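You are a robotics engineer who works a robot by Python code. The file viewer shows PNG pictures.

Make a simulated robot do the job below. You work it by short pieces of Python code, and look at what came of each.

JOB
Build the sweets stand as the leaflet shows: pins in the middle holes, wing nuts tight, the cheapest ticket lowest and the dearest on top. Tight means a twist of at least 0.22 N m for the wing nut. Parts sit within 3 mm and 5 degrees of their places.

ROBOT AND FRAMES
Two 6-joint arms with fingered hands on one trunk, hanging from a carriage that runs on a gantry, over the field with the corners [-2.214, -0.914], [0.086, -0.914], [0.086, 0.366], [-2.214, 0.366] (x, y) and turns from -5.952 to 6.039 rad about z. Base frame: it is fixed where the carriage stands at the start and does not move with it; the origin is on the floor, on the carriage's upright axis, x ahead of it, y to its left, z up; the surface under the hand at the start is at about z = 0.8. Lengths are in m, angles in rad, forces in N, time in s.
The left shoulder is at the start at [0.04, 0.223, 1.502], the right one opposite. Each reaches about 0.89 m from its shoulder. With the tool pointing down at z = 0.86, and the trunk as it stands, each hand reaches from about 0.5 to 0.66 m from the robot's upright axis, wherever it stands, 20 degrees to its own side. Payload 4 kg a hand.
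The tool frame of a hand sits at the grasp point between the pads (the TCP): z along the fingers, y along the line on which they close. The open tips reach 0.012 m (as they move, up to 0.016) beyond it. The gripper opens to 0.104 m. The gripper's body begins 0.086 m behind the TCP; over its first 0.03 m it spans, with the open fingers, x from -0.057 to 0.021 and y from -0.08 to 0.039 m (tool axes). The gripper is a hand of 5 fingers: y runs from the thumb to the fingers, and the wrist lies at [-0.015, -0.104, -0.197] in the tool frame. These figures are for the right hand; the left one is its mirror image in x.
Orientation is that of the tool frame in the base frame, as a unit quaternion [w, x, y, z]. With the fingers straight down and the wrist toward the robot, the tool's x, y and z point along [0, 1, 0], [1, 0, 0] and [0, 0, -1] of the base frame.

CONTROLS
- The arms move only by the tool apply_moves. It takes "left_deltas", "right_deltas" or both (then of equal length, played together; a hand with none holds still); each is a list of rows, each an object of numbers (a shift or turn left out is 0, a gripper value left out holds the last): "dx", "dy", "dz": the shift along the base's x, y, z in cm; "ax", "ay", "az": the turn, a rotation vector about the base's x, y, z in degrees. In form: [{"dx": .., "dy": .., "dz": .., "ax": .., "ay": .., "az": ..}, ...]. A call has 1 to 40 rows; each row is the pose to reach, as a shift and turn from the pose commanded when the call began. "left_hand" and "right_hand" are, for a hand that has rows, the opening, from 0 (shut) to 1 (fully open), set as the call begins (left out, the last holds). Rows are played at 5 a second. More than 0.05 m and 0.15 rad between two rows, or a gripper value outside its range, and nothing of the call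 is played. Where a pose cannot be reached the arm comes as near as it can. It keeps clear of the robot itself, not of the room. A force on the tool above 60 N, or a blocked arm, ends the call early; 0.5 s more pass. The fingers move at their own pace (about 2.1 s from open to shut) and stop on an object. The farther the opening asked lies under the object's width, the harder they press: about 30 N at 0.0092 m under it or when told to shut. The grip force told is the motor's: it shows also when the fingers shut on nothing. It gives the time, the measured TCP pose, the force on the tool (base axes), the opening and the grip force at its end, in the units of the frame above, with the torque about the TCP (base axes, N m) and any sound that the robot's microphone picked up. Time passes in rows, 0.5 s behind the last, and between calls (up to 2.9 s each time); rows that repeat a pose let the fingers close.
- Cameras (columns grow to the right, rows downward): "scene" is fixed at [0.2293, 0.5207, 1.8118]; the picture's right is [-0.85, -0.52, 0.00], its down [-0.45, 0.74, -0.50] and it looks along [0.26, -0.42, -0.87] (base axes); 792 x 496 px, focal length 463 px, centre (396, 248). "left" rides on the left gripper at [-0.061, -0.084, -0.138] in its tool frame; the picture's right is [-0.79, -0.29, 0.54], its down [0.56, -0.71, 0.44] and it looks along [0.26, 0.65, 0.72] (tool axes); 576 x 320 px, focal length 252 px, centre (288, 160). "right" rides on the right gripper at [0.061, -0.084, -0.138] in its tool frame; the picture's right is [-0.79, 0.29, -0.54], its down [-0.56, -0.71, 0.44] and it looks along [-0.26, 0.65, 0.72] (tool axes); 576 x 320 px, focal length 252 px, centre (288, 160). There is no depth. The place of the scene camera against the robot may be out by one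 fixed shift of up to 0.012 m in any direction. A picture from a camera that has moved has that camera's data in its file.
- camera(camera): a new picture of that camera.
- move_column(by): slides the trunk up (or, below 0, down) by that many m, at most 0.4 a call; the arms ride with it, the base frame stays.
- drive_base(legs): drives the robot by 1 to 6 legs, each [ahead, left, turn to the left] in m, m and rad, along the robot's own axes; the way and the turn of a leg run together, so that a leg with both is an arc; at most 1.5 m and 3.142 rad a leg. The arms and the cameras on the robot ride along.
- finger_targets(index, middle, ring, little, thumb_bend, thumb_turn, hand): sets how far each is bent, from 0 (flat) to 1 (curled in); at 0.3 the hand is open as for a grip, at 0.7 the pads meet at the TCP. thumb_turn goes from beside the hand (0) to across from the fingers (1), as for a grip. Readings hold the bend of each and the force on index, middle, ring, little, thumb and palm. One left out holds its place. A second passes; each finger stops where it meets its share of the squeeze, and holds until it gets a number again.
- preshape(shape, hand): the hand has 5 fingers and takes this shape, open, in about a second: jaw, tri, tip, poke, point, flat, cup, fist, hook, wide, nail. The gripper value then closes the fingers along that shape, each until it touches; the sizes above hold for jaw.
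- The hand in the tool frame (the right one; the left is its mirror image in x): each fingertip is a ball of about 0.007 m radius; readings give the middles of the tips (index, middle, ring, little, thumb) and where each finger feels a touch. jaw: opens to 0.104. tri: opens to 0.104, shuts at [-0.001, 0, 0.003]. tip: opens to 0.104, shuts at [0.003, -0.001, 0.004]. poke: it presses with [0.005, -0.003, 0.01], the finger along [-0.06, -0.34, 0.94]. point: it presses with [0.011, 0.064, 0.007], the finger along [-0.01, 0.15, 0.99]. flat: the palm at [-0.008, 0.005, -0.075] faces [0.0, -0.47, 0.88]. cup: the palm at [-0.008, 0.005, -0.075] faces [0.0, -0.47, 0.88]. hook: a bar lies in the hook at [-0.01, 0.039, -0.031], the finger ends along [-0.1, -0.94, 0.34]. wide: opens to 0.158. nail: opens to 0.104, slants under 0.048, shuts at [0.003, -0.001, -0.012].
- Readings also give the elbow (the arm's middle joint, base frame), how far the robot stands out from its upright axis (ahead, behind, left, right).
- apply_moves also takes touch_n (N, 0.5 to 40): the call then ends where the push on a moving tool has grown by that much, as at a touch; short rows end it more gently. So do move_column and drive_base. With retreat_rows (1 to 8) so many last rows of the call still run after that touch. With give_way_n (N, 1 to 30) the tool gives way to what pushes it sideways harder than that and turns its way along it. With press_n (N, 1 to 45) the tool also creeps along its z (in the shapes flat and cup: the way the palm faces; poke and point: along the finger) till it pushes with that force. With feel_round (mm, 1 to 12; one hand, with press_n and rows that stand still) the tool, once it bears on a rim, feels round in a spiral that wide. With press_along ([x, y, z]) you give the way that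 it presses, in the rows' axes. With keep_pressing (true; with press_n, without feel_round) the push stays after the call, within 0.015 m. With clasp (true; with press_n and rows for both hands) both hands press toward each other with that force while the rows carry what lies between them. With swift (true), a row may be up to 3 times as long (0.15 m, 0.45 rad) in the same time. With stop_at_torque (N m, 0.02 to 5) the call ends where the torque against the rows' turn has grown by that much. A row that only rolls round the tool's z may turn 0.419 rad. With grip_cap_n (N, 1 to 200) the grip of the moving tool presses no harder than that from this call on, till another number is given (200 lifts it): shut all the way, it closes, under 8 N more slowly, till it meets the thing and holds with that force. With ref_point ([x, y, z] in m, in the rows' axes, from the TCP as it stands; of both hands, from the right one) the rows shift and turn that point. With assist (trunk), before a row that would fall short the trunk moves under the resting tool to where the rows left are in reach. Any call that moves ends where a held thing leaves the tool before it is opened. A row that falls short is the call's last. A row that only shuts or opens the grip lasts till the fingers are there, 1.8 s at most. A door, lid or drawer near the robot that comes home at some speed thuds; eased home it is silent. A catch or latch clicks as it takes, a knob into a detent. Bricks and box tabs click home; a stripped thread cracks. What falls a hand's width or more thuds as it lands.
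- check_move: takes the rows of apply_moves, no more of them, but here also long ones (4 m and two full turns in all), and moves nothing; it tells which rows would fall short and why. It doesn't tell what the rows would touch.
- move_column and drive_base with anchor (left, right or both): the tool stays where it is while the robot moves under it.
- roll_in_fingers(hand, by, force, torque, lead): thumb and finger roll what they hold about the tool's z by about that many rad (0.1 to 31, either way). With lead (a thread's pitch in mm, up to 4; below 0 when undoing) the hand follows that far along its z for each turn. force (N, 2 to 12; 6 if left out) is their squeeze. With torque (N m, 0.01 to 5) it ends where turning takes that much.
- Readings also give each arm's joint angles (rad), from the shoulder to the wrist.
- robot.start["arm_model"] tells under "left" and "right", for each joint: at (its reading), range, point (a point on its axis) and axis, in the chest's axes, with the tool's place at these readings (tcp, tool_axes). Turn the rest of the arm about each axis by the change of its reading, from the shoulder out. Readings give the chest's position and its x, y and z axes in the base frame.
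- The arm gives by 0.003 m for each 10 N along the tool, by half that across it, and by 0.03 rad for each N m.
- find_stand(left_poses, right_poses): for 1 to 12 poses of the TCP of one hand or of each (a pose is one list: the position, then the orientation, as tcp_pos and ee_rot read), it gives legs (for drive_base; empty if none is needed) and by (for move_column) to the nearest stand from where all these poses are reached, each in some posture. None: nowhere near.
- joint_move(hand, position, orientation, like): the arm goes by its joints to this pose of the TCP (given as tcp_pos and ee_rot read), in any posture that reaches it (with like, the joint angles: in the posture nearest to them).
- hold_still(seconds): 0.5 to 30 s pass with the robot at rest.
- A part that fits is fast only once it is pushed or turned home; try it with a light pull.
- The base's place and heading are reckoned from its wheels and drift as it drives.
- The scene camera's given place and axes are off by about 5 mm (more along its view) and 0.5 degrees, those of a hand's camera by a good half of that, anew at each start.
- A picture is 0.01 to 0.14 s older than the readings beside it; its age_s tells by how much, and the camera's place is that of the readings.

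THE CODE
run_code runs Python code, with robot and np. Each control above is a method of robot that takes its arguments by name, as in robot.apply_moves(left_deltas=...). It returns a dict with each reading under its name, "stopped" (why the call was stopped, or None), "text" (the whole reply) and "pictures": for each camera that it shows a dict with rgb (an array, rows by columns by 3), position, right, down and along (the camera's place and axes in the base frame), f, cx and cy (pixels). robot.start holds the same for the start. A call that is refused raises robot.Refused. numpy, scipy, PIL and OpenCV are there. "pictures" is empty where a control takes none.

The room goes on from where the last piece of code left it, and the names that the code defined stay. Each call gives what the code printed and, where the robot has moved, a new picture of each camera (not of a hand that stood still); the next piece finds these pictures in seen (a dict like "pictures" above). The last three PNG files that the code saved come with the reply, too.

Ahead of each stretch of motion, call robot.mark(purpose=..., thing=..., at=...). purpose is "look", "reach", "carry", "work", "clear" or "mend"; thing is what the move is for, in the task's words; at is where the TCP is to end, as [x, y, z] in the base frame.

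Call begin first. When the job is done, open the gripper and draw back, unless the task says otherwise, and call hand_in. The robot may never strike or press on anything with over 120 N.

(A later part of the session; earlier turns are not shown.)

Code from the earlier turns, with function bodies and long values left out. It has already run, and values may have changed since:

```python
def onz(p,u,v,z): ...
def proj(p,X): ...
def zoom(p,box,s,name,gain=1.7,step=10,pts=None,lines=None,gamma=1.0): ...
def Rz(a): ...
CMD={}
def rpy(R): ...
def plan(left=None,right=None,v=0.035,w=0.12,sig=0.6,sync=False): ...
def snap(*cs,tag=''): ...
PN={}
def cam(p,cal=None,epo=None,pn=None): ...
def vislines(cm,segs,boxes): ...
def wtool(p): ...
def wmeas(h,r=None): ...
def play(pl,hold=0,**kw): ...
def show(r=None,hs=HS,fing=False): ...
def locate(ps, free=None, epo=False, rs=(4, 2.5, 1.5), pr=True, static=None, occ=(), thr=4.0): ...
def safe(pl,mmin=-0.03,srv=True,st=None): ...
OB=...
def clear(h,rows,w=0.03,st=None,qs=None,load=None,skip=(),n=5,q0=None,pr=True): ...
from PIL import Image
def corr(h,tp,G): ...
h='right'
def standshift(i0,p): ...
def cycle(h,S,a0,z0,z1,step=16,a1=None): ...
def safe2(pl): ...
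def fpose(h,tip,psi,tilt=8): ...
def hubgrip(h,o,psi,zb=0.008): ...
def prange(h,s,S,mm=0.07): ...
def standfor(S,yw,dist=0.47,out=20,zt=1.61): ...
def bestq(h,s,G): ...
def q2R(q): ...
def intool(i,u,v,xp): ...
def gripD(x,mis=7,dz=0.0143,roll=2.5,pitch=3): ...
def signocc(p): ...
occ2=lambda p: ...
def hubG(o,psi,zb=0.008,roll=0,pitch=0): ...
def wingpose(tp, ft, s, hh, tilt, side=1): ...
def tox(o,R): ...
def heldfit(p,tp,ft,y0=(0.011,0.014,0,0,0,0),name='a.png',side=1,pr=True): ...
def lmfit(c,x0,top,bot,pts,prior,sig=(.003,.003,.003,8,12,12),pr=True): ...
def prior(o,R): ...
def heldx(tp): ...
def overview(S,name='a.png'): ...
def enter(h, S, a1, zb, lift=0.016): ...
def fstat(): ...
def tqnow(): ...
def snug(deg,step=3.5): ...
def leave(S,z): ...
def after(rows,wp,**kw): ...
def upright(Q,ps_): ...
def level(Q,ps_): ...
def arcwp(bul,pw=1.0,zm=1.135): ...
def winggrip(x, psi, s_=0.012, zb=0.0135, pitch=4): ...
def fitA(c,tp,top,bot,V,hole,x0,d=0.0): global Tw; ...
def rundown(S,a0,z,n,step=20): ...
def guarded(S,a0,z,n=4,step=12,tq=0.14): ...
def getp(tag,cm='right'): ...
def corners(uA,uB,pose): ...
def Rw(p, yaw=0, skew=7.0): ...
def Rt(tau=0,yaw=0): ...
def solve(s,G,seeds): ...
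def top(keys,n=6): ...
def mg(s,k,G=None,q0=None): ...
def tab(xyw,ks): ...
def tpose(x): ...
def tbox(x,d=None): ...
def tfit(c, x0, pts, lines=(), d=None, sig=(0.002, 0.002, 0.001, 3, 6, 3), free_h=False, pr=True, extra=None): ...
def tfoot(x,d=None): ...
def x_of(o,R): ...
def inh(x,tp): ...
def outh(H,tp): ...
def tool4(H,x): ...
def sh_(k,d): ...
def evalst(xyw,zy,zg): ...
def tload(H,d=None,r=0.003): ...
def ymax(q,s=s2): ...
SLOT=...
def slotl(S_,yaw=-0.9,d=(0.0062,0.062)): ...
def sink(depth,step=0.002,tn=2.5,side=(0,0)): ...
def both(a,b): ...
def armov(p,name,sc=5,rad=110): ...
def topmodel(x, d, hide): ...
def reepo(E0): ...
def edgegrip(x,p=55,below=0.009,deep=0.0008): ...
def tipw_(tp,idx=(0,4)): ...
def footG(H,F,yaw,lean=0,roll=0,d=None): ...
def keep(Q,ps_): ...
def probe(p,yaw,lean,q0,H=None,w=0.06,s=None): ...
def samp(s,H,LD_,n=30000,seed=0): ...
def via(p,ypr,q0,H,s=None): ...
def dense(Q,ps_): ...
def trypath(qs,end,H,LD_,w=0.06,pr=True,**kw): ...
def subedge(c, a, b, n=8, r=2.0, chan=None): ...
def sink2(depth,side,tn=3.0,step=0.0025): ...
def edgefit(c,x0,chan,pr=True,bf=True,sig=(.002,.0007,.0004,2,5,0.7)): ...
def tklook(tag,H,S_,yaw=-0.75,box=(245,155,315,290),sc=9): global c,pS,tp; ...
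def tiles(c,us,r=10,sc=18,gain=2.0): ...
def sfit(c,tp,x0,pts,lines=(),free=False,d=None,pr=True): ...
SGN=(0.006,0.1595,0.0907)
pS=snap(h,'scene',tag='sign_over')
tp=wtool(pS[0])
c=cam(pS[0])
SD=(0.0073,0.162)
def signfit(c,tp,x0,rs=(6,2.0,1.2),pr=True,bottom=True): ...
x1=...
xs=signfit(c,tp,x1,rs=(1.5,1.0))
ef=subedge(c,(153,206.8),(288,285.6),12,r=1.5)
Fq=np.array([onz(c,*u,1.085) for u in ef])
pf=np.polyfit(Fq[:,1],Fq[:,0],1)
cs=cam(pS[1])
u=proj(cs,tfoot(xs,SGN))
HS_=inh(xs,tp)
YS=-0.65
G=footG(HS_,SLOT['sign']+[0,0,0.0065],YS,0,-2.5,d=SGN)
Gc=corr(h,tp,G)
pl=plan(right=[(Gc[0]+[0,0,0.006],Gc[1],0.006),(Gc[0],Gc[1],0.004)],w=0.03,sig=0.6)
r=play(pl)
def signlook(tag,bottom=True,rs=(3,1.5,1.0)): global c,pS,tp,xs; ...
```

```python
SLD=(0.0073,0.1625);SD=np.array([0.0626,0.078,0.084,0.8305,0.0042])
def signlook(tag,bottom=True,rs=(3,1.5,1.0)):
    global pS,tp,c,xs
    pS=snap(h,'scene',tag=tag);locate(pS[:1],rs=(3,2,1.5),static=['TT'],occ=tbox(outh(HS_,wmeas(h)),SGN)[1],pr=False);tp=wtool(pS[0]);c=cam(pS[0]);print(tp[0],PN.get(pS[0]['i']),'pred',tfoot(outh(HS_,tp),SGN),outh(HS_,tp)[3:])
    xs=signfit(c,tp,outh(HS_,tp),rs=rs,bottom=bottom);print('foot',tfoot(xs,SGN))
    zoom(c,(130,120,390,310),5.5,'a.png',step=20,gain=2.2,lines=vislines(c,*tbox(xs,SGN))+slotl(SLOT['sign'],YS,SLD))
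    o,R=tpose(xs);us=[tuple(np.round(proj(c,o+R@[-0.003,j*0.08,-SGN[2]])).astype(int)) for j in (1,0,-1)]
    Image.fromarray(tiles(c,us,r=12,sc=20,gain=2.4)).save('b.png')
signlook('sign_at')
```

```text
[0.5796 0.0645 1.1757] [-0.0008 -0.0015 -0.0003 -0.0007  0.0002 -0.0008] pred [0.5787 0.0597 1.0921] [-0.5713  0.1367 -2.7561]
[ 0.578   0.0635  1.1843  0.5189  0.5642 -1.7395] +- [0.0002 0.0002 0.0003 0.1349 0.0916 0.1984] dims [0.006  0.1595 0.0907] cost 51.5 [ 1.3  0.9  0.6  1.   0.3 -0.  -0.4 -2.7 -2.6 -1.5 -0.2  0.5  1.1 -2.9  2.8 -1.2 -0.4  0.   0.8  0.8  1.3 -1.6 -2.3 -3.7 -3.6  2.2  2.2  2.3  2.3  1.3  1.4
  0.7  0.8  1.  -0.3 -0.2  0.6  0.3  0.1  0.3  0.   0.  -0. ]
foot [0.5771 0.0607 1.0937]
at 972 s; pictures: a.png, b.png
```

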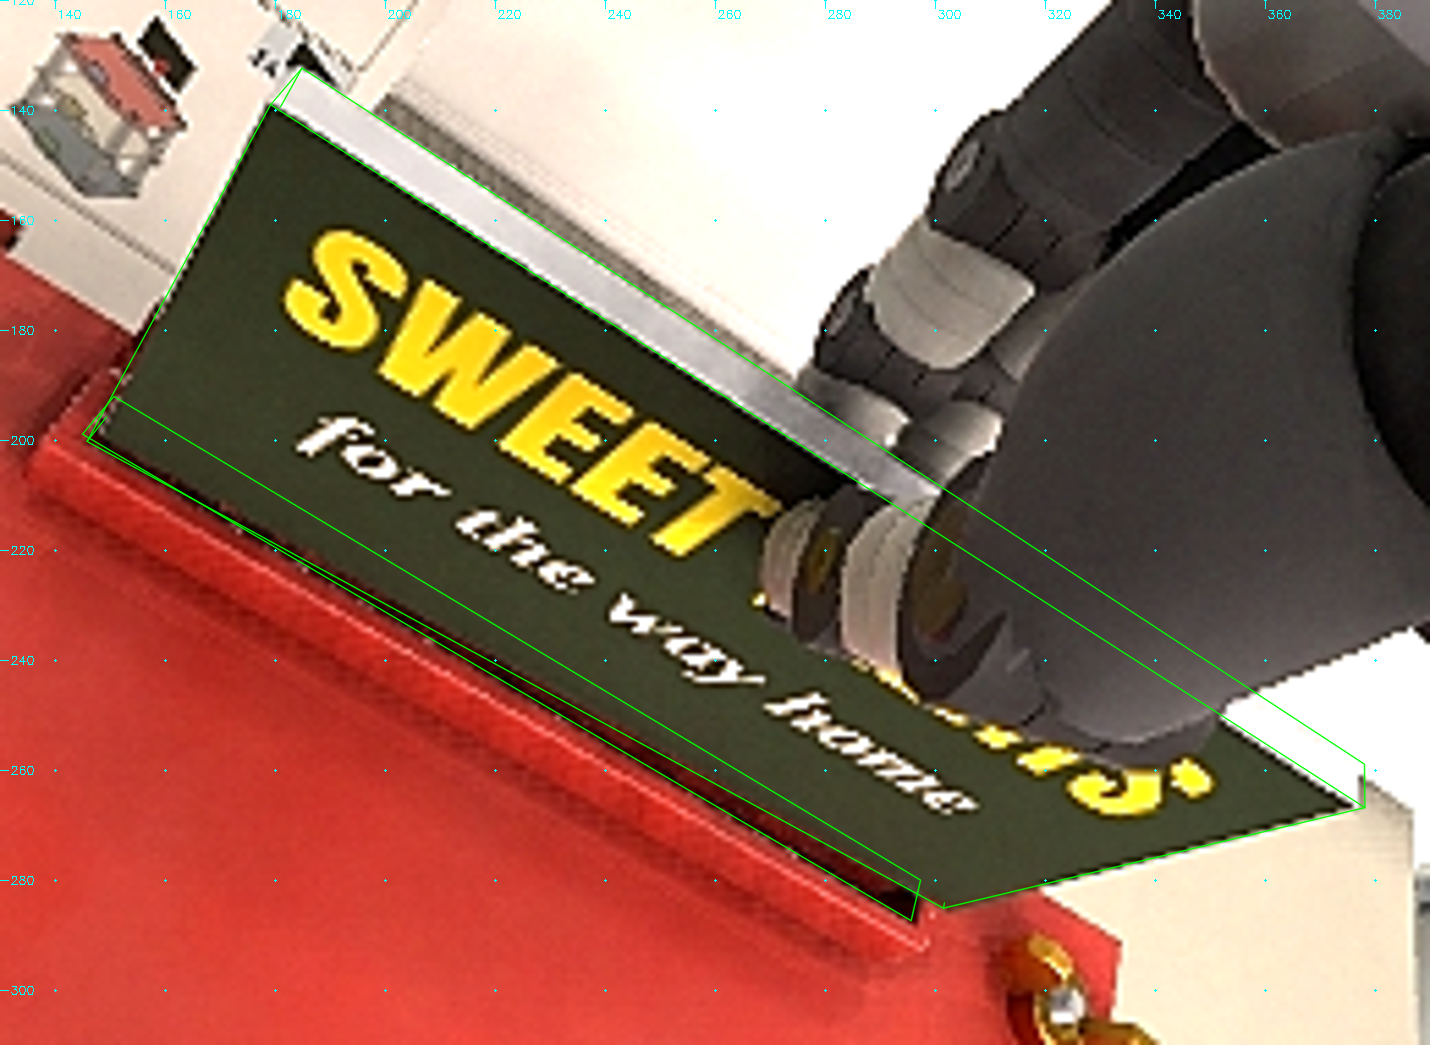

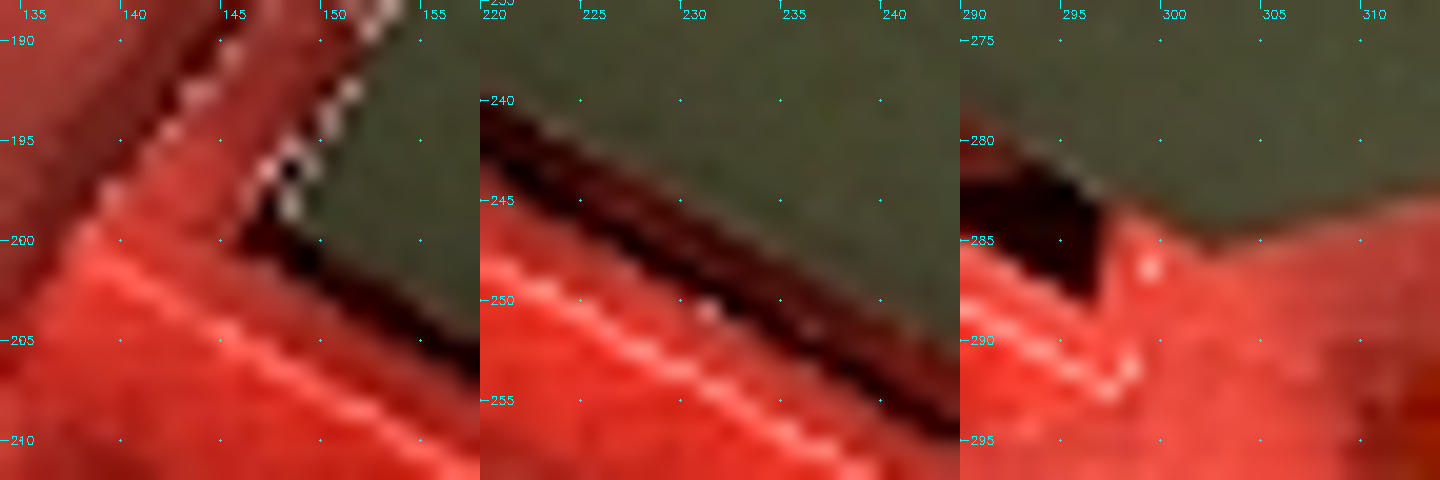

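```python
o,R=tpose(outh(HS_,tp));P=lambda a:proj(c,o+R@np.array([a[0]*SGN[0]/2,a[1]*SGN[1]/2,-a[2]*SGN[2]]))
print([np.round(P(a),1) for a in((-1,1,0),(-1,1,1),(-1,-1,1),(-1,-1,0))])
def E(a,b,t0,t1,n,chan=None,r=1.0):A,B=P(a),P(b);return (a,b,subedge(c,A+(B-A)*t0,A+(B-A)*t1,n,r=r,chan=chan))
ln=[E((-1,1,0),(-1,-1,0),0.03,0.42,7),E((-1,1,0),(-1,-1,0),0.9,0.97,2),E((-1,1,0),(-1,1,1),0.1,0.6,6),E((-1,-1,0),(-1,-1,1),0.12,0.75,6),E((-1,1,1),(-1,-1,1),0.05,0.93,12,chan=[0,1,0])]
xs,_=sfit(c,tp,outh(HS_,tp),[],ln);o,R=tpose(xs)
CL,CR=o+R@[0,SGN[1]/2,-SGN[2]],o+R@[0,-SGN[1]/2,-SGN[2]];print('corners',CL,CR)
ef=subedge(c,(151,203.7),(292,285.7),12,r=1.2,chan=[1,0,0]);Fq=np.array([onz(c,*u,1.085) for u in ef]);pf=np.polyfit(Fq[:,1],Fq[:,0],1);print(pf,np.degrees(-pf[0]),np.round((Fq[:,0]-np.polyval(pf,Fq[:,1]))*1000,2))
eL,eR=onz(c,145.6,200.5,1.085),onz(c,296.7,288.4,1.085);print(eL,eR)
print('x error L,R (mm)',[(X[0]-np.polyval(pf,X[1])-0.0036)*1000 for X in(CL,CR)],'y gaps',(eL[1]-CL[1])*1000,(CR[1]-eR[1])*1000)
```

```text
[array([178.9, 138.4]), array([148.6, 199.2]), array([302. , 285.5]), array([377.1, 267.2])]
[ 0.579   0.064   1.1827 -0.4291  0.4311 -2.5549] +- [0.0002 0.0002 0.0004 0.1541 0.0936 0.2311] dims [0.006  0.1595 0.0907] cost 3.9 [ 0.2 -0.2  0.2  0.5 -0.2 -0.2  0.2 -0.2 -0.6 -0.3  0.2  0.3 -0.2 -0.1  0.4 -0.8 -0.2 -0.3  0.3  0.2  0.5 -0.4 -0.5 -1.2  0.5  0.8  0.7  0.6  0.6 -0.2  0.1
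 -0.4 -0.1 -1.1  0.  -0.   0.   0.   0.   0.1 -0.  -0.  -0. ]
corners [0.5789 0.1397 1.0885] [ 0.5777 -0.0197  1.0956]
[0.0098 0.5745] -0.5613898586776037 [-0.03 -0.    0.02  0.04  0.06 -0.02  0.01 -0.09 -0.07 -0.04  0.1   0.01]
[0.5757 0.1407 1.085 ] [ 0.5744 -0.0222  1.085 ]
x error L,R (mm) [np.float64(-0.5814155530782872), np.float64(-0.16003129333348134)] y gaps 1.0069472000423796 2.513905625014315
at 972 s; pictures: none, as the robot has not moved
```

```python
HS_=inh(xs,tp);F0=tfoot(xs,SGN);Fx=np.array([np.polyval(pf,0.0593)+0.0034,0.0594])
seq=[(F0[2]-0.0012,-2.55),(F0[2]-0.0035,-2.55),(F0[2]-0.006,-2.55),(F0[2]-0.0085,-2.5),(1.081,-2.3),(1.0785,-1.8),(1.076,-1.1),(1.0735,-0.4),(1.071,0),(1.0688,0)]
rows=[corr(h,tp,footG(HS_,[*Fx,z_],-0.55,0.2,ro,d=SGN)) for z_,ro in seq]
for r_ in rows:print(r_[0],rpy(r_[1]))
safe({h:rows});z0=wmeas(h)[0][2]
r=play({h:rows},touch_n=3.5);print('sank',(z0-wmeas(h)[0][2])*1000);show(r,hs=[h],fing=True)
signlook('sign_in',bottom=False,rs=(2,1.0))
```

```text
[0.58   0.0633 1.1755] [-2.7 -4.2 -0.2]
[0.58   0.0633 1.1732] [-2.7 -4.2 -0.2]
[0.58   0.0633 1.1707] [-2.7 -4.2 -0.2]
[0.58   0.0632 1.1682] [-2.6 -4.2 -0.2]
[0.58   0.0629 1.1656] [-2.4 -4.2 -0.3]
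[0.58   0.0622 1.1632] [-1.9 -4.2 -0.3]
[0.58   0.0611 1.1607] [-1.2 -4.2 -0.3]
[0.5799 0.0601 1.1582] [-0.5 -4.2 -0.4]
[0.5799 0.0595 1.1557] [-0.1 -4.2 -0.4]
[0.5799 0.0595 1.1535] [-0.1 -4.2 -0.4]
  right 10 rows m 0.27 |q6| 1.14 dq 0.02 end [ 0.27  0.09  0.    1.51 -0.23 -1.14  0.49]
sank 11.399999999999855
t 974.1 stopped: stopped in row 8 (right hand): the force on the tool changed by as much as was asked; the commanded pose now lies on the row's line, as far along as the tool got | stand [-0.096  0.129  1.609  0.453]
  right [0.5797 0.0639 1.1649] [-1.4 -4.4 -0.5] err [0. 0. 0.] [0. 0. 0.] F [0.7, 3.0, 1.0] T [0.0, -0.01, 0.03] w 0.0005 g 11.0 q [ 0.27  0.07  0.    1.54 -0.27 -1.18  0.48]
    ff [6.9, 4.1, 0.1, 0.1, 10.9, 0.0] tips [[0.0058, 0.0059, 0.0054], [-0.0103, 0.006, 0.0041], [-0.0267, -0.0039, -0.0654], [-0.0429, -0.0072, -0.0709], [-0.0001, -0.0101, 0.0034]]
   stops so far: 1, the hardest at 65 N | stopped in row 8 (right hand): the force on the tool changed by as much as was asked; the commanded pose now lies on the row's line, as far along as the tool got
[0.5794 0.0633 1.1648] [-0.0004 -0.0012 -0.     -0.0001 -0.0001 -0.0011] pred [0.5789 0.0608 1.0811] [-0.8472 -0.1267 -1.2143]
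[ 0.5788  0.0632  1.1719 -0.7339  0.342  -2.5563] +- [0.0003 0.0002 0.0004 0.193  0.3598 0.2327] dims [0.006  0.1595 0.0907] cost 9.2 [ 0.2  0.2 -0.1 -0.1 -0.  -0.   0.  -0.1 -0.1  0.1  0.1  0.4  0.4 -3.2  2.5 -0.4 -0.3  0.   0.   0.1  0.1 -1.   0.   0.2  0.1  0.   0.1 -0.4 -0.  -0.  -0. ]
foot [0.5782 0.0591 1.0813]
at 974 s; pictures: scene, right, a.png, b.png
```

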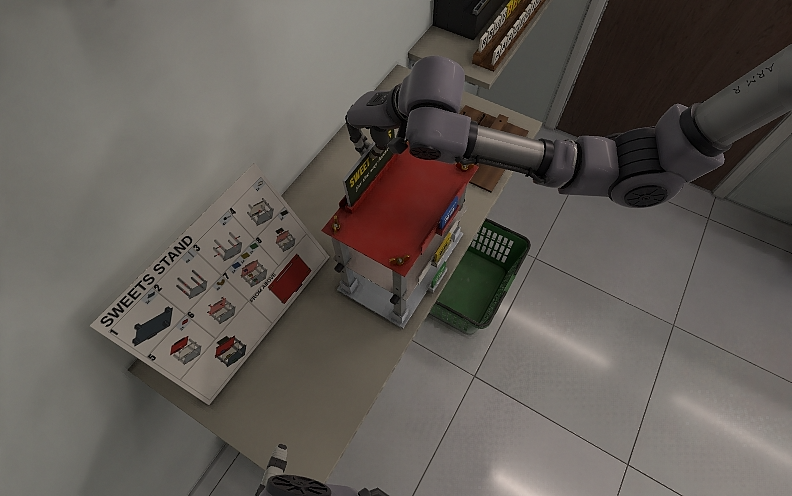

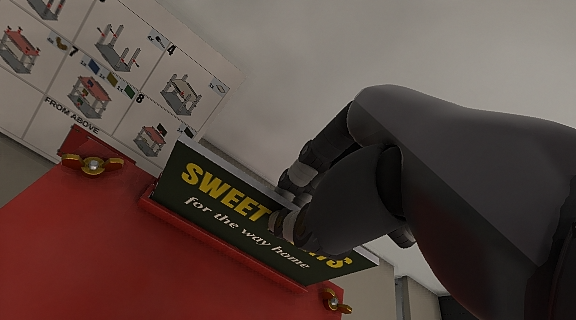

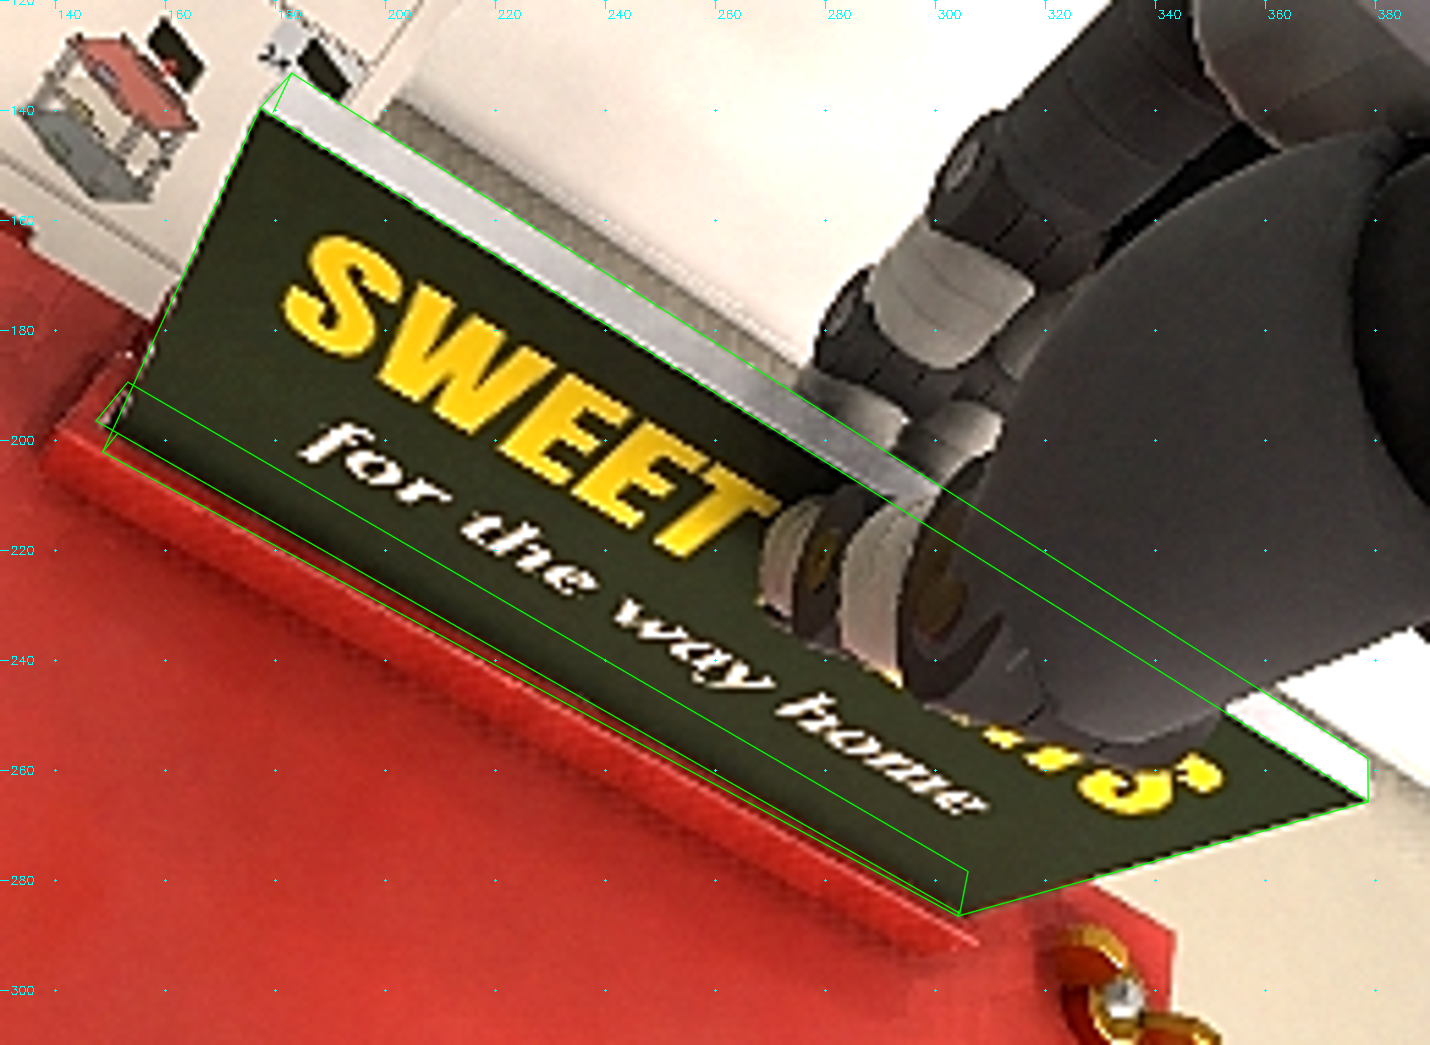

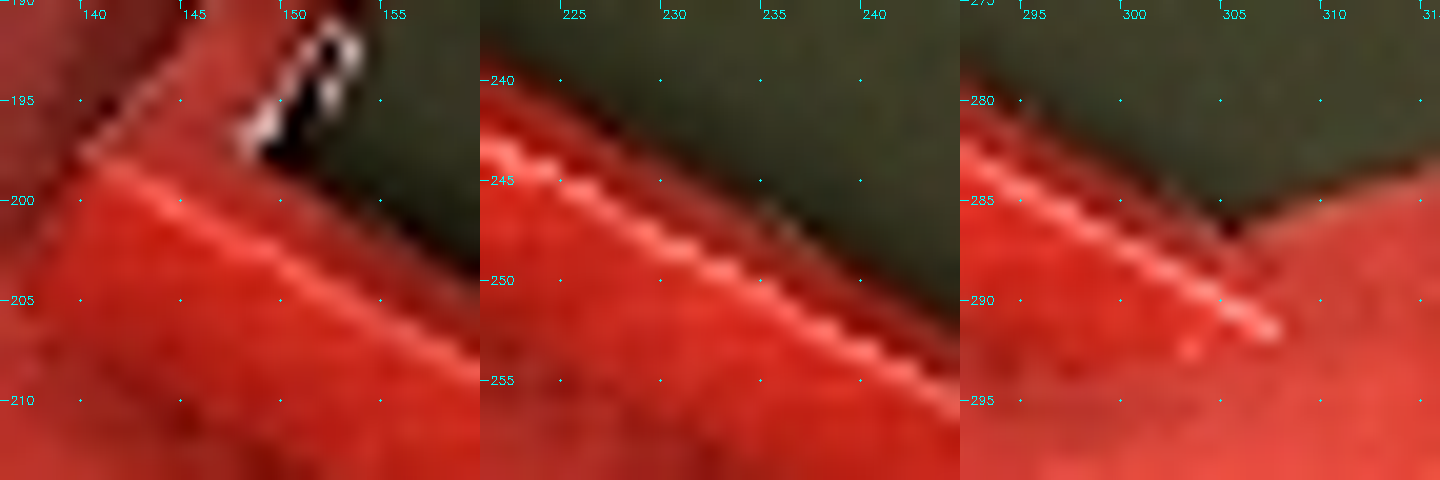

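```python
cA_=cam(getp('sign_at'))
a1,a2=onz(cA_,138.3,200.3,1.085),onz(cA_,298.0,292.6,1.085);b1,b2=onz(c,140.2,197.4,1.085),onz(c,307.9,291.8,1.085);print(a1,a2,b1-a1,b2-a2)
print('inner L',onz(c,148.2,197.8,1.085),'was',eL)
o,R=tpose(xs);P=lambda a:proj(c,o+R@np.array([a[0]*SGN[0]/2,a[1]*SGN[1]/2,-a[2]*SGN[2]]))
ln=[E((-1,1,0),(-1,-1,0),0.03,0.42,7),E((-1,1,0),(-1,-1,0),0.9,0.97,2),E((-1,1,0),(-1,1,1),0.08,0.5,6),E((-1,-1,0),(-1,-1,1),0.12,0.65,5),E((-1,-1,0),(-1,-1,1),0.8,0.93,2,chan=[1,0,0])]
xs,_=sfit(c,tp,xs,[],ln);o,R=tpose(xs)
CL,CR=o+R@[0,SGN[1]/2,-SGN[2]],o+R@[0,-SGN[1]/2,-SGN[2]];print('corners',CL,CR,P((-1,-1,1)))
cs=cam(pS[1]);u=proj(cs,CR);Image.fromarray(np.hstack([zoom(c,(292,274,322,298),24,None,step=5,gain=2.6),zoom(cs,(u[0]-12,u[1]-12,u[0]+12,u[1]+12),24,None,step=5,gain=2.4)])).save('a.png')
```

```text
[0.573  0.1451 1.085 ] [ 0.5714 -0.0248  1.085 ] [0.0002 0.0005 0.    ] [ 0.    -0.001  0.   ]
inner L [0.576  0.1408 1.085 ] was [0.5757 0.1407 1.085 ]
[ 0.5789  0.0632  1.1717 -0.8218  0.4092 -2.6944] +- [0.0003 0.0002 0.0004 0.2542 0.3521 0.3398] dims [0.006  0.1595 0.0907] cost 1.4 [ 0.4  0.  -0.  -0.  -0.  -0.  -0.  -0.1 -0.1 -0.4 -0.1  0.1  0.1  0.4  0.3 -0.2 -0.3 -0.4 -0.1  0.1  0.   0.2 -1.3  0.1  0.  -0.1 -0.   0.  -0.  -0.  -0.
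 -0. ]
corners [0.5793 0.1386 1.0774] [ 0.5771 -0.0207  1.0849] [304.2793 286.7177]
at 974 s; pictures: a.png
```

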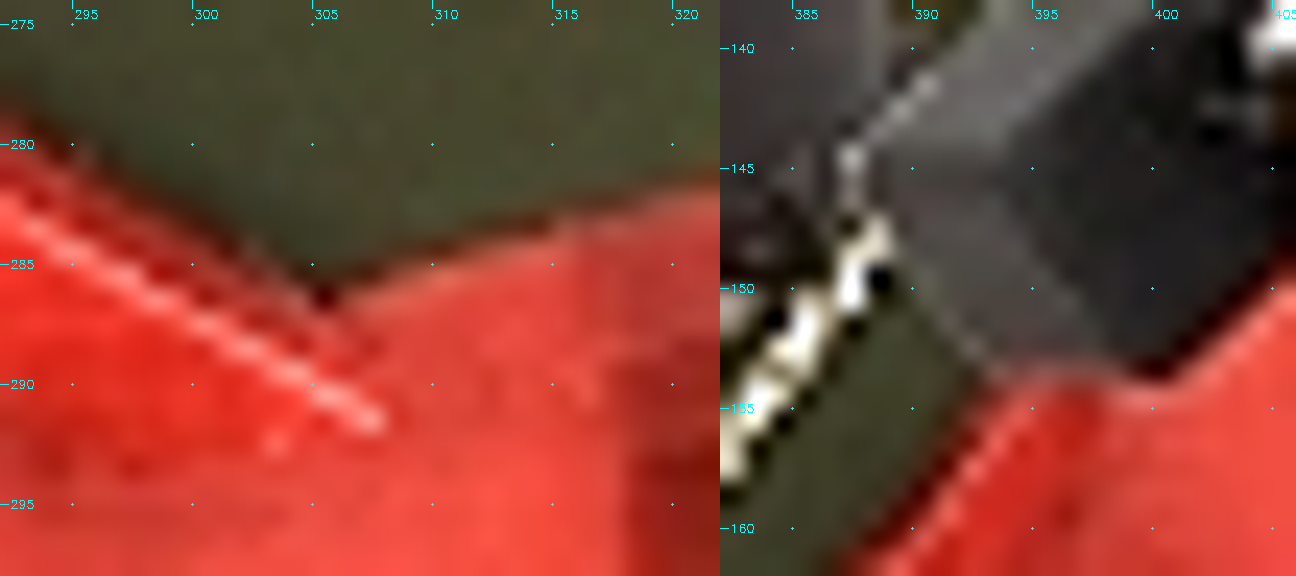

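```python
robot.mark(purpose='mend',thing='sign',at=[0.580,0.060,1.154])
HS_=inh(xs,tp);F0=tfoot(xs,SGN);print(F0)
Fx=np.array([0.5790,0.0596])
seq=[(F0[2]+0.0008,-2.7),(F0[2]+0.0012,-2.7),(F0[2]-0.0003,-2.7),(F0[2]-0.002,-2.6),(F0[2]-0.004,-2.3)]
rows=[corr(h,tp,footG(HS_,[*Fx,z_],-0.55,0.3,ro,d=SGN)) for z_,ro in seq]
print(CMD[h][0])
for r_ in rows:print(r_[0],rpy(r_[1]))
safe({h:rows});z0=wmeas(h)[0][2]
r=play({h:rows[:2]});print(r['right_force'])
r=play({h:rows[2:]},touch_n=3.5);print('sank',(z0-wmeas(h)[0][2])*1000);show(r,hs=[h],fing=True)
signlook('sign_in2',bottom=False,rs=(1.5,1.0))
```

```text
[0.5782 0.059  1.0811]
[0.5797 0.0639 1.1649]
[0.5803 0.0646 1.1657] [-1.4 -4.5 -0.2]
[0.5803 0.0646 1.1661] [-1.4 -4.5 -0.2]
[0.5803 0.0646 1.1646] [-1.4 -4.5 -0.2]
[0.5803 0.0644 1.1629] [-1.3 -4.5 -0.2]
[0.5803 0.064  1.1609] [-1.  -4.5 -0.2]
  right 5 rows m 0.27 |q6| 1.16 dq 0.01 end [ 0.28  0.08  0.    1.52 -0.26 -1.16  0.48]
[-0.4, 0.3, -0.7]
sank 3.8000000000000256
t 975.6 stopped: None | stand [-0.096  0.129  1.609  0.453]
  right [0.5801 0.0642 1.1611] [-0.7 -4.5 -0. ] err [-0.2  0.2  0.2] [0.3 0.  0.2] F [0.0, -0.2, 0.1] T [-0.02, -0.01, -0.03] w 0.0001 g 10.8 q [ 0.27  0.08  0.    1.54 -0.25 -1.16  0.48]
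    ff [6.3, 4.2, 0.0, 0.0, 10.5, 0.0] tips [[0.0065, 0.0063, 0.0036], [-0.0103, 0.006, 0.0041], [-0.0267, -0.0039, -0.0654], [-0.0429, -0.0072, -0.0709], [-0.0001, -0.0101, 0.0034]]
   stops so far: 1, the hardest at 65 N
[0.5793 0.0634 1.1602] [-0.0005 -0.0007 -0.0003 -0.0003  0.0001 -0.0003] pred [0.5783 0.0601 1.0765] [-0.3069  0.3323 -2.0299]
[ 0.5784  0.0633  1.1669 -0.9694 -0.449  -1.3758] +- [0.0003 0.0002 0.0004 0.192  0.3576 0.2318] dims [0.006  0.1595 0.0907] cost 1.4 [ 0.2  0.1  0.   0.2  0.1 -0.4 -0.5 -0.1  0.1  0.3 -0.3  0.   0.  -0.7  0.8 -0.4 -0.  -0.  -0.1  0.3 -0.1 -0.7 -0.1 -0.  -0.1 -0.2 -0.1  0.2 -0.  -0.   0. ]
foot [0.5791 0.0611 1.0762]
at 976 s; pictures: scene, right, a.png, b.png
```

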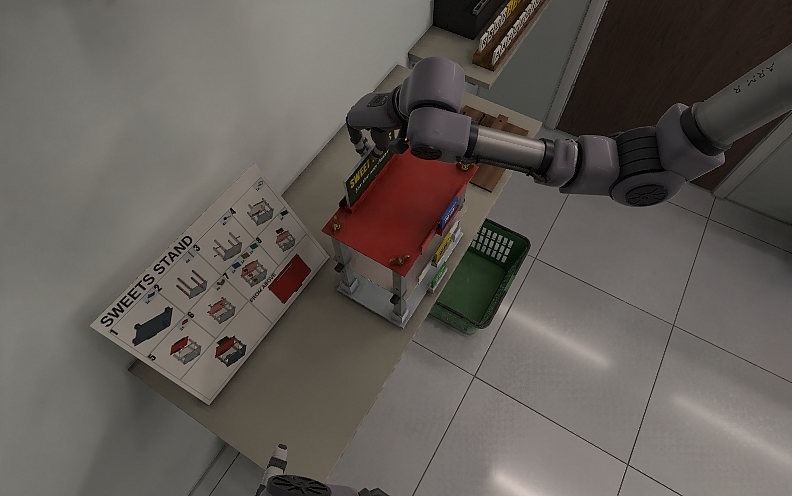

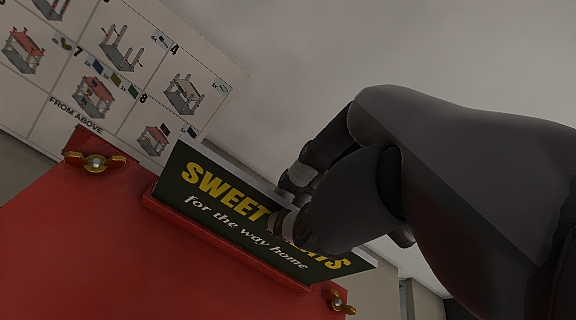

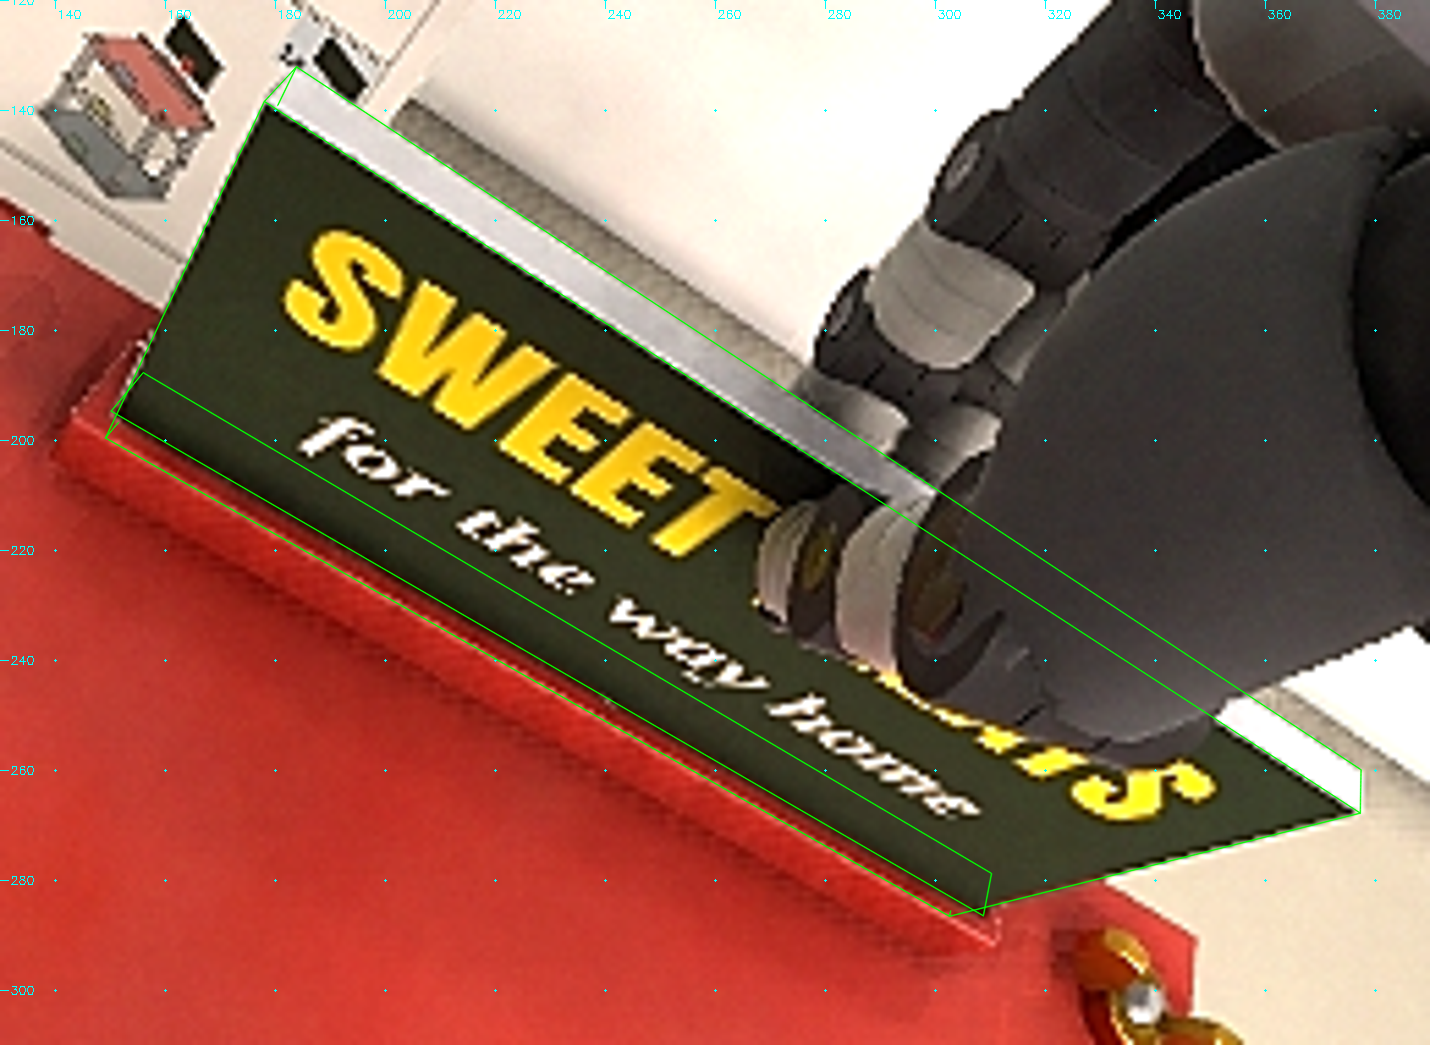

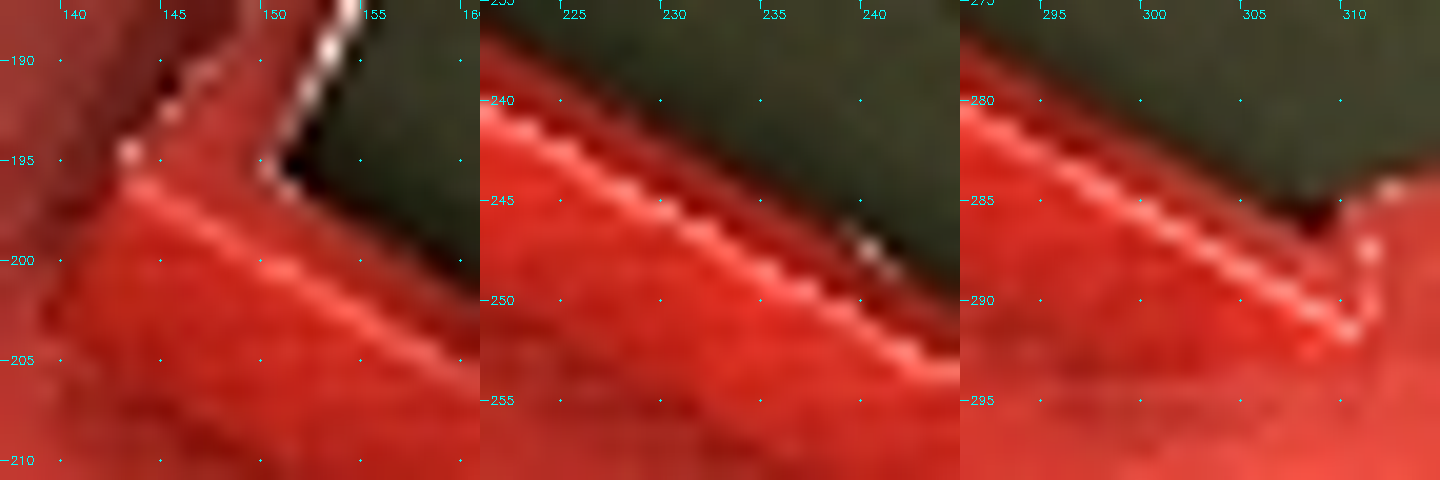

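```python
robot.mark(purpose='carry',thing='sign',at=[0.580,0.060,1.153])
HS_=inh(xs,tp);F0=tfoot(xs,SGN)
seq=[(1.0745,-0.9,0.0607),(1.0725,-0.35,0.0603),(1.0705,0,0.0602),(1.069,0,0.0602),(1.0675,0,0.0602)]
rows=[corr(h,tp,footG(HS_,[0.5791,y_,z_],-0.85,-0.1,ro,d=SGN)) for z_,ro,y_ in seq]
safe({h:rows});z0=wmeas(h)[0][2]
r=play({h:rows},touch_n=3.5);print('sank',(z0-wmeas(h)[0][2])*1000);show(r,hs=[h],fing=True)
signlook('sign_in3',bottom=False,rs=(1.5,1.0))
```

```text
right 5 rows m 0.28 |q6| 1.13 dq 0.02 end [ 0.27  0.09  0.    1.51 -0.22 -1.13  0.49]
sank 6.900000000000128
t 977.3 stopped: stopped in row 5 (right hand): the force on the tool changed by as much as was asked; the commanded pose now lies on the row's line, as far along as the tool got | stand [-0.096  0.129  1.609  0.453]
  right [0.5807 0.0602 1.1542] [ 0.2 -3.8 -0.1] err [0. 0. 0.] [0. 0. 0.] F [0.5, 0.1, -0.6] T [0.02, -0.02, -0.02] w 0.0001 g 10.5 q [ 0.26  0.1   0.    1.53 -0.22 -1.15  0.48]
    ff [6.4, 4.2, 0.0, 0.0, 10.8, 0.0] tips [[0.0065, 0.0063, 0.0036], [-0.0103, 0.006, 0.0041], [-0.0267, -0.0039, -0.0654], [-0.0429, -0.0072, -0.0709], [-0.0001, -0.0101, 0.0034]]
   stops so far: 1, the hardest at 65 N | stopped in row 5 (right hand): the force on the tool changed by as much as was asked; the commanded pose now lies on the row's line, as far along as the tool got
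[0.582  0.0604 1.1549] [ 0.0009 -0.0008  0.0001 -0.0005 -0.0003 -0.0003] pred [0.581  0.0596 1.0709] [-0.8859  0.1545 -0.3342]
[ 0.5813  0.0602  1.1615 -0.9832  0.1832 -0.1591] +- [0.0003 0.0002 0.0004 0.1922 0.3529 0.2303] dims [0.006  0.1595 0.0907] cost 4.9 [ 0.1  0.1  0.1  0.  -0.  -0.  -0.1 -0.3  0.1  0.7  0.1 -0.1 -2.4  1.3  0.7 -0.2 -0.2 -0.1 -0.  -0.3  0.4 -0.9  0.   0.  -0.  -0.   0.   0.1 -0.  -0.  -0. ]
foot [0.581  0.06   1.0708]
at 977 s; pictures: scene, right, a.png, b.png
```

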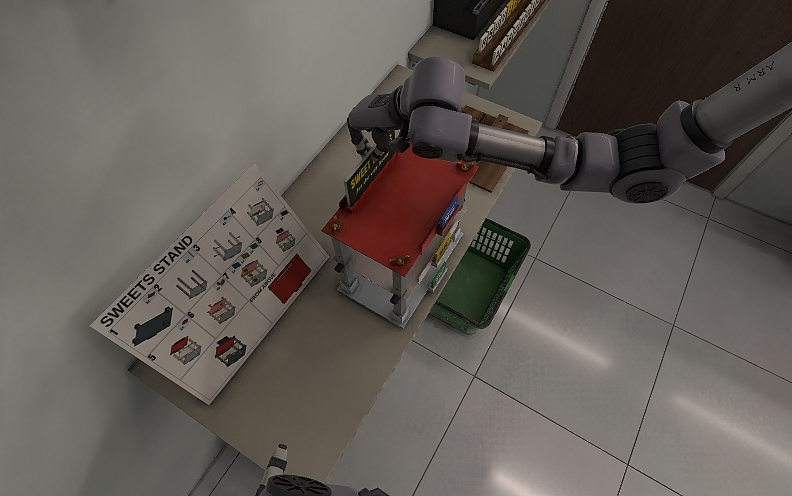

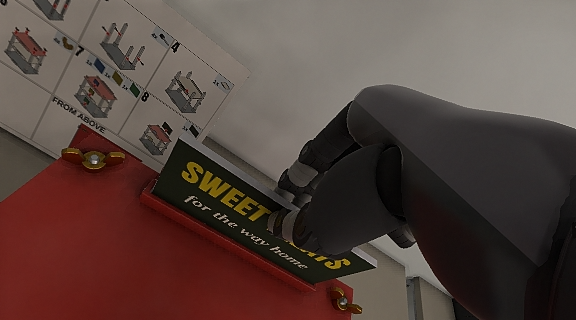

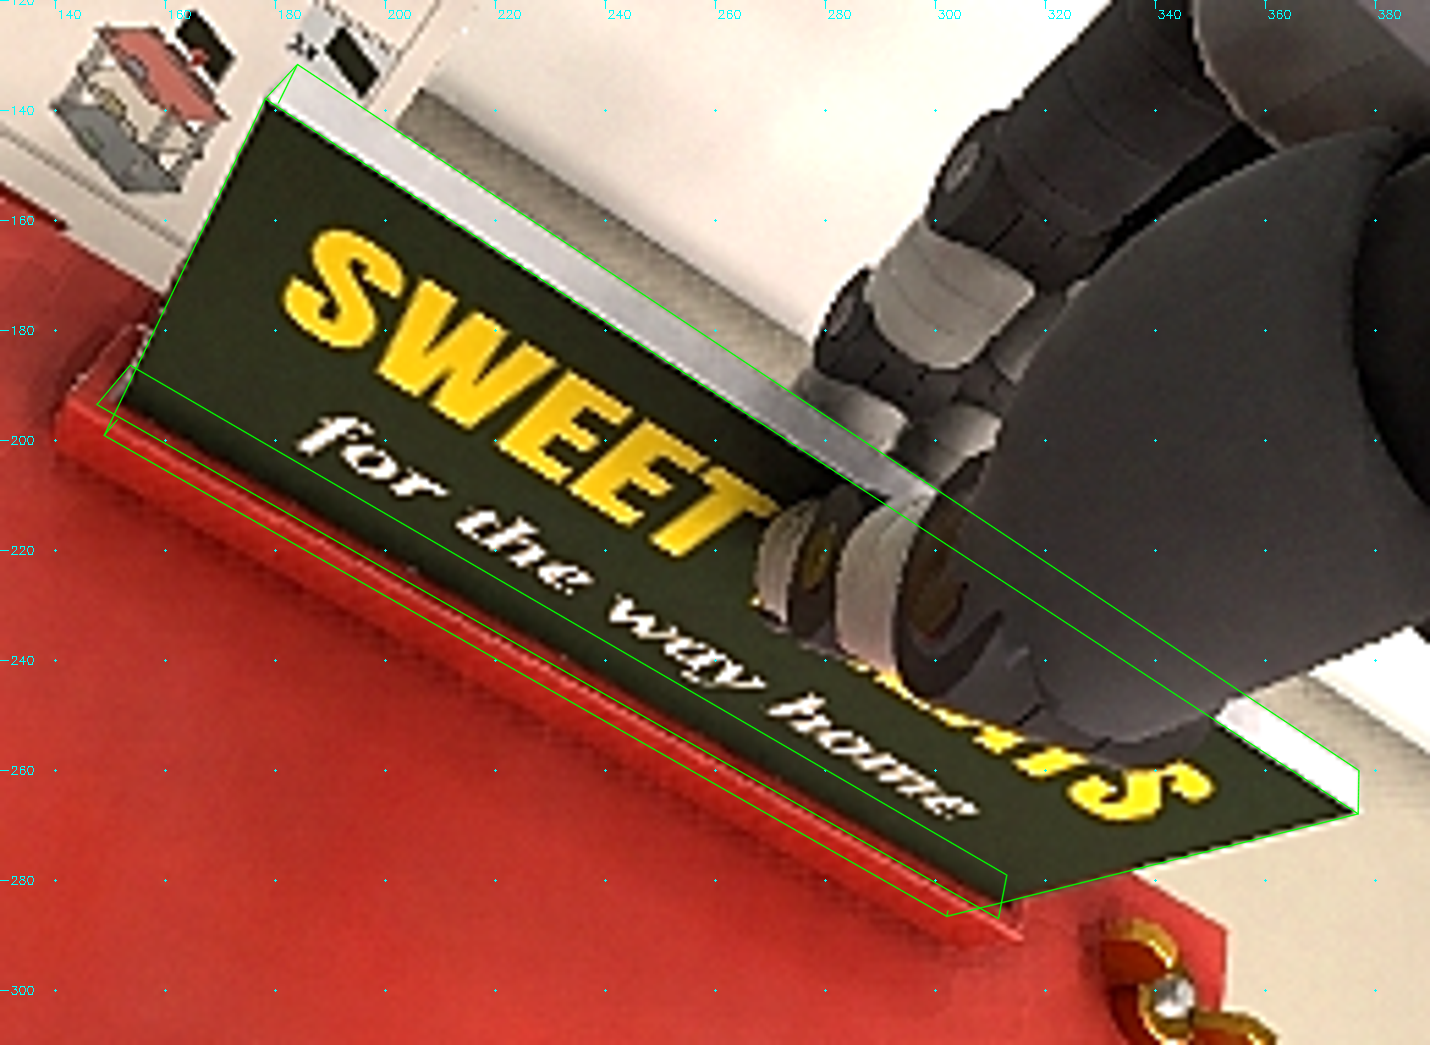

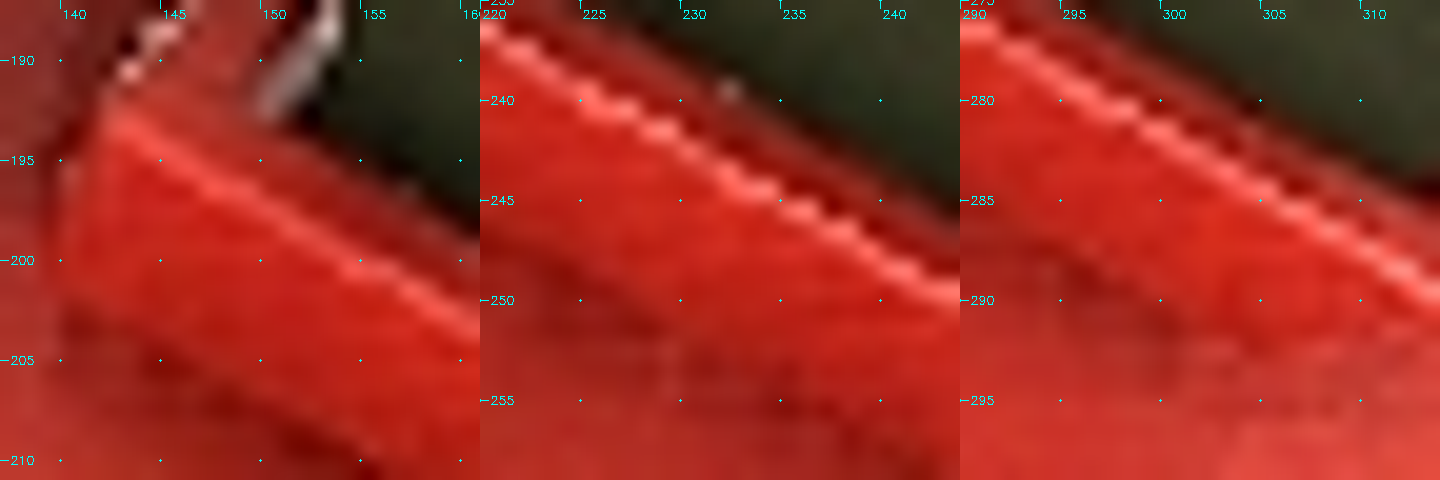

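```python
OB['sign']=(np.array([0.5793,0.0605,1.1155]),np.array([.003,.08,.0455]),Rz(-0.7))
p0,R0=CMD[h]
end=(np.array([0.36,-0.03,1.235]),Rt(12,0))
rows=[CMD[h]]*2+[(p0+[0,0,0.002],R0),(p0+[0,0,0.010],R0),(p0+[0,0,0.026],R0)]
pl=after(rows,[(p0+[-0.012,0,0.055],R0,0.022),(np.array([0.48,0.025,1.235]),Rt(8,0)),end],v=0.035,sig=0.8)
safe(pl);clear(h,pl[h][5:],0.104,n=4)
robot.mark(purpose='clear',thing='sign',at=[float(x) for x in end[0]])
r=play(pl,right_hand=1.0);show(r)
pF=snap(h,'scene','left',tag='final');standshift(372,pF[1])
cs=cam(pF[1]);zoom(cs,(300,90,520,340),4.5,'a.png',step=0,gain=2.0)
zoom(cam(pF[0]),(90,90,400,320),4.5,'b.png',step=0,gain=2.0)
```

```text
right 16 rows m 0.07 |q6| 1.15 dq 0.14 end [-0.46  0.1   0.    2.44 -0.33 -1.23  0.52]
  clear right sign-hand0 51mm@2; redTb-hand0 99mm@0; redTs-hand24 100mm@0; redT-hand24 102mm@0
t 985.8 stopped: None | stand [-0.096  0.129  1.609  0.453]
  left [0.3745 0.5696 1.2427] [-23.9  50.   93.9] err [ 0.8 -0.4  0.3] [-0.1 -0.  -0. ] F [0.4, 0.1, -0.8] T [0.0, -0.03, -0.02] w 0.0657 g 0.1 q [ 0.58  0.01  0.    1.46  0.3  -1.79  1.57]
  right [ 0.3608 -0.0306  1.2367] [  0.2 -12.2  -0.1] err [ 0.8 -0.6  1.7] [ 0.2 -0.2 -0.1] F [-0.2, 0.1, -0.4] T [-0.01, -0.02, -0.01] w 0.0989 g 0.1 q [-0.48  0.1   0.    2.45 -0.33 -1.22  0.53]
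   stops so far: 1, the hardest at 65 N
base NL [0.  0.1]  base FL [ 0.  -0.2]  base hold [ -0.7 -13.9]  top NL [ 0.6 -1. ]  top FL [ 0.9 -0.7]  top NR [16.3 -4.9]  leaflet [-0.1  0. ]
at 986 s; pictures: scene, right, a.png, b.png
```

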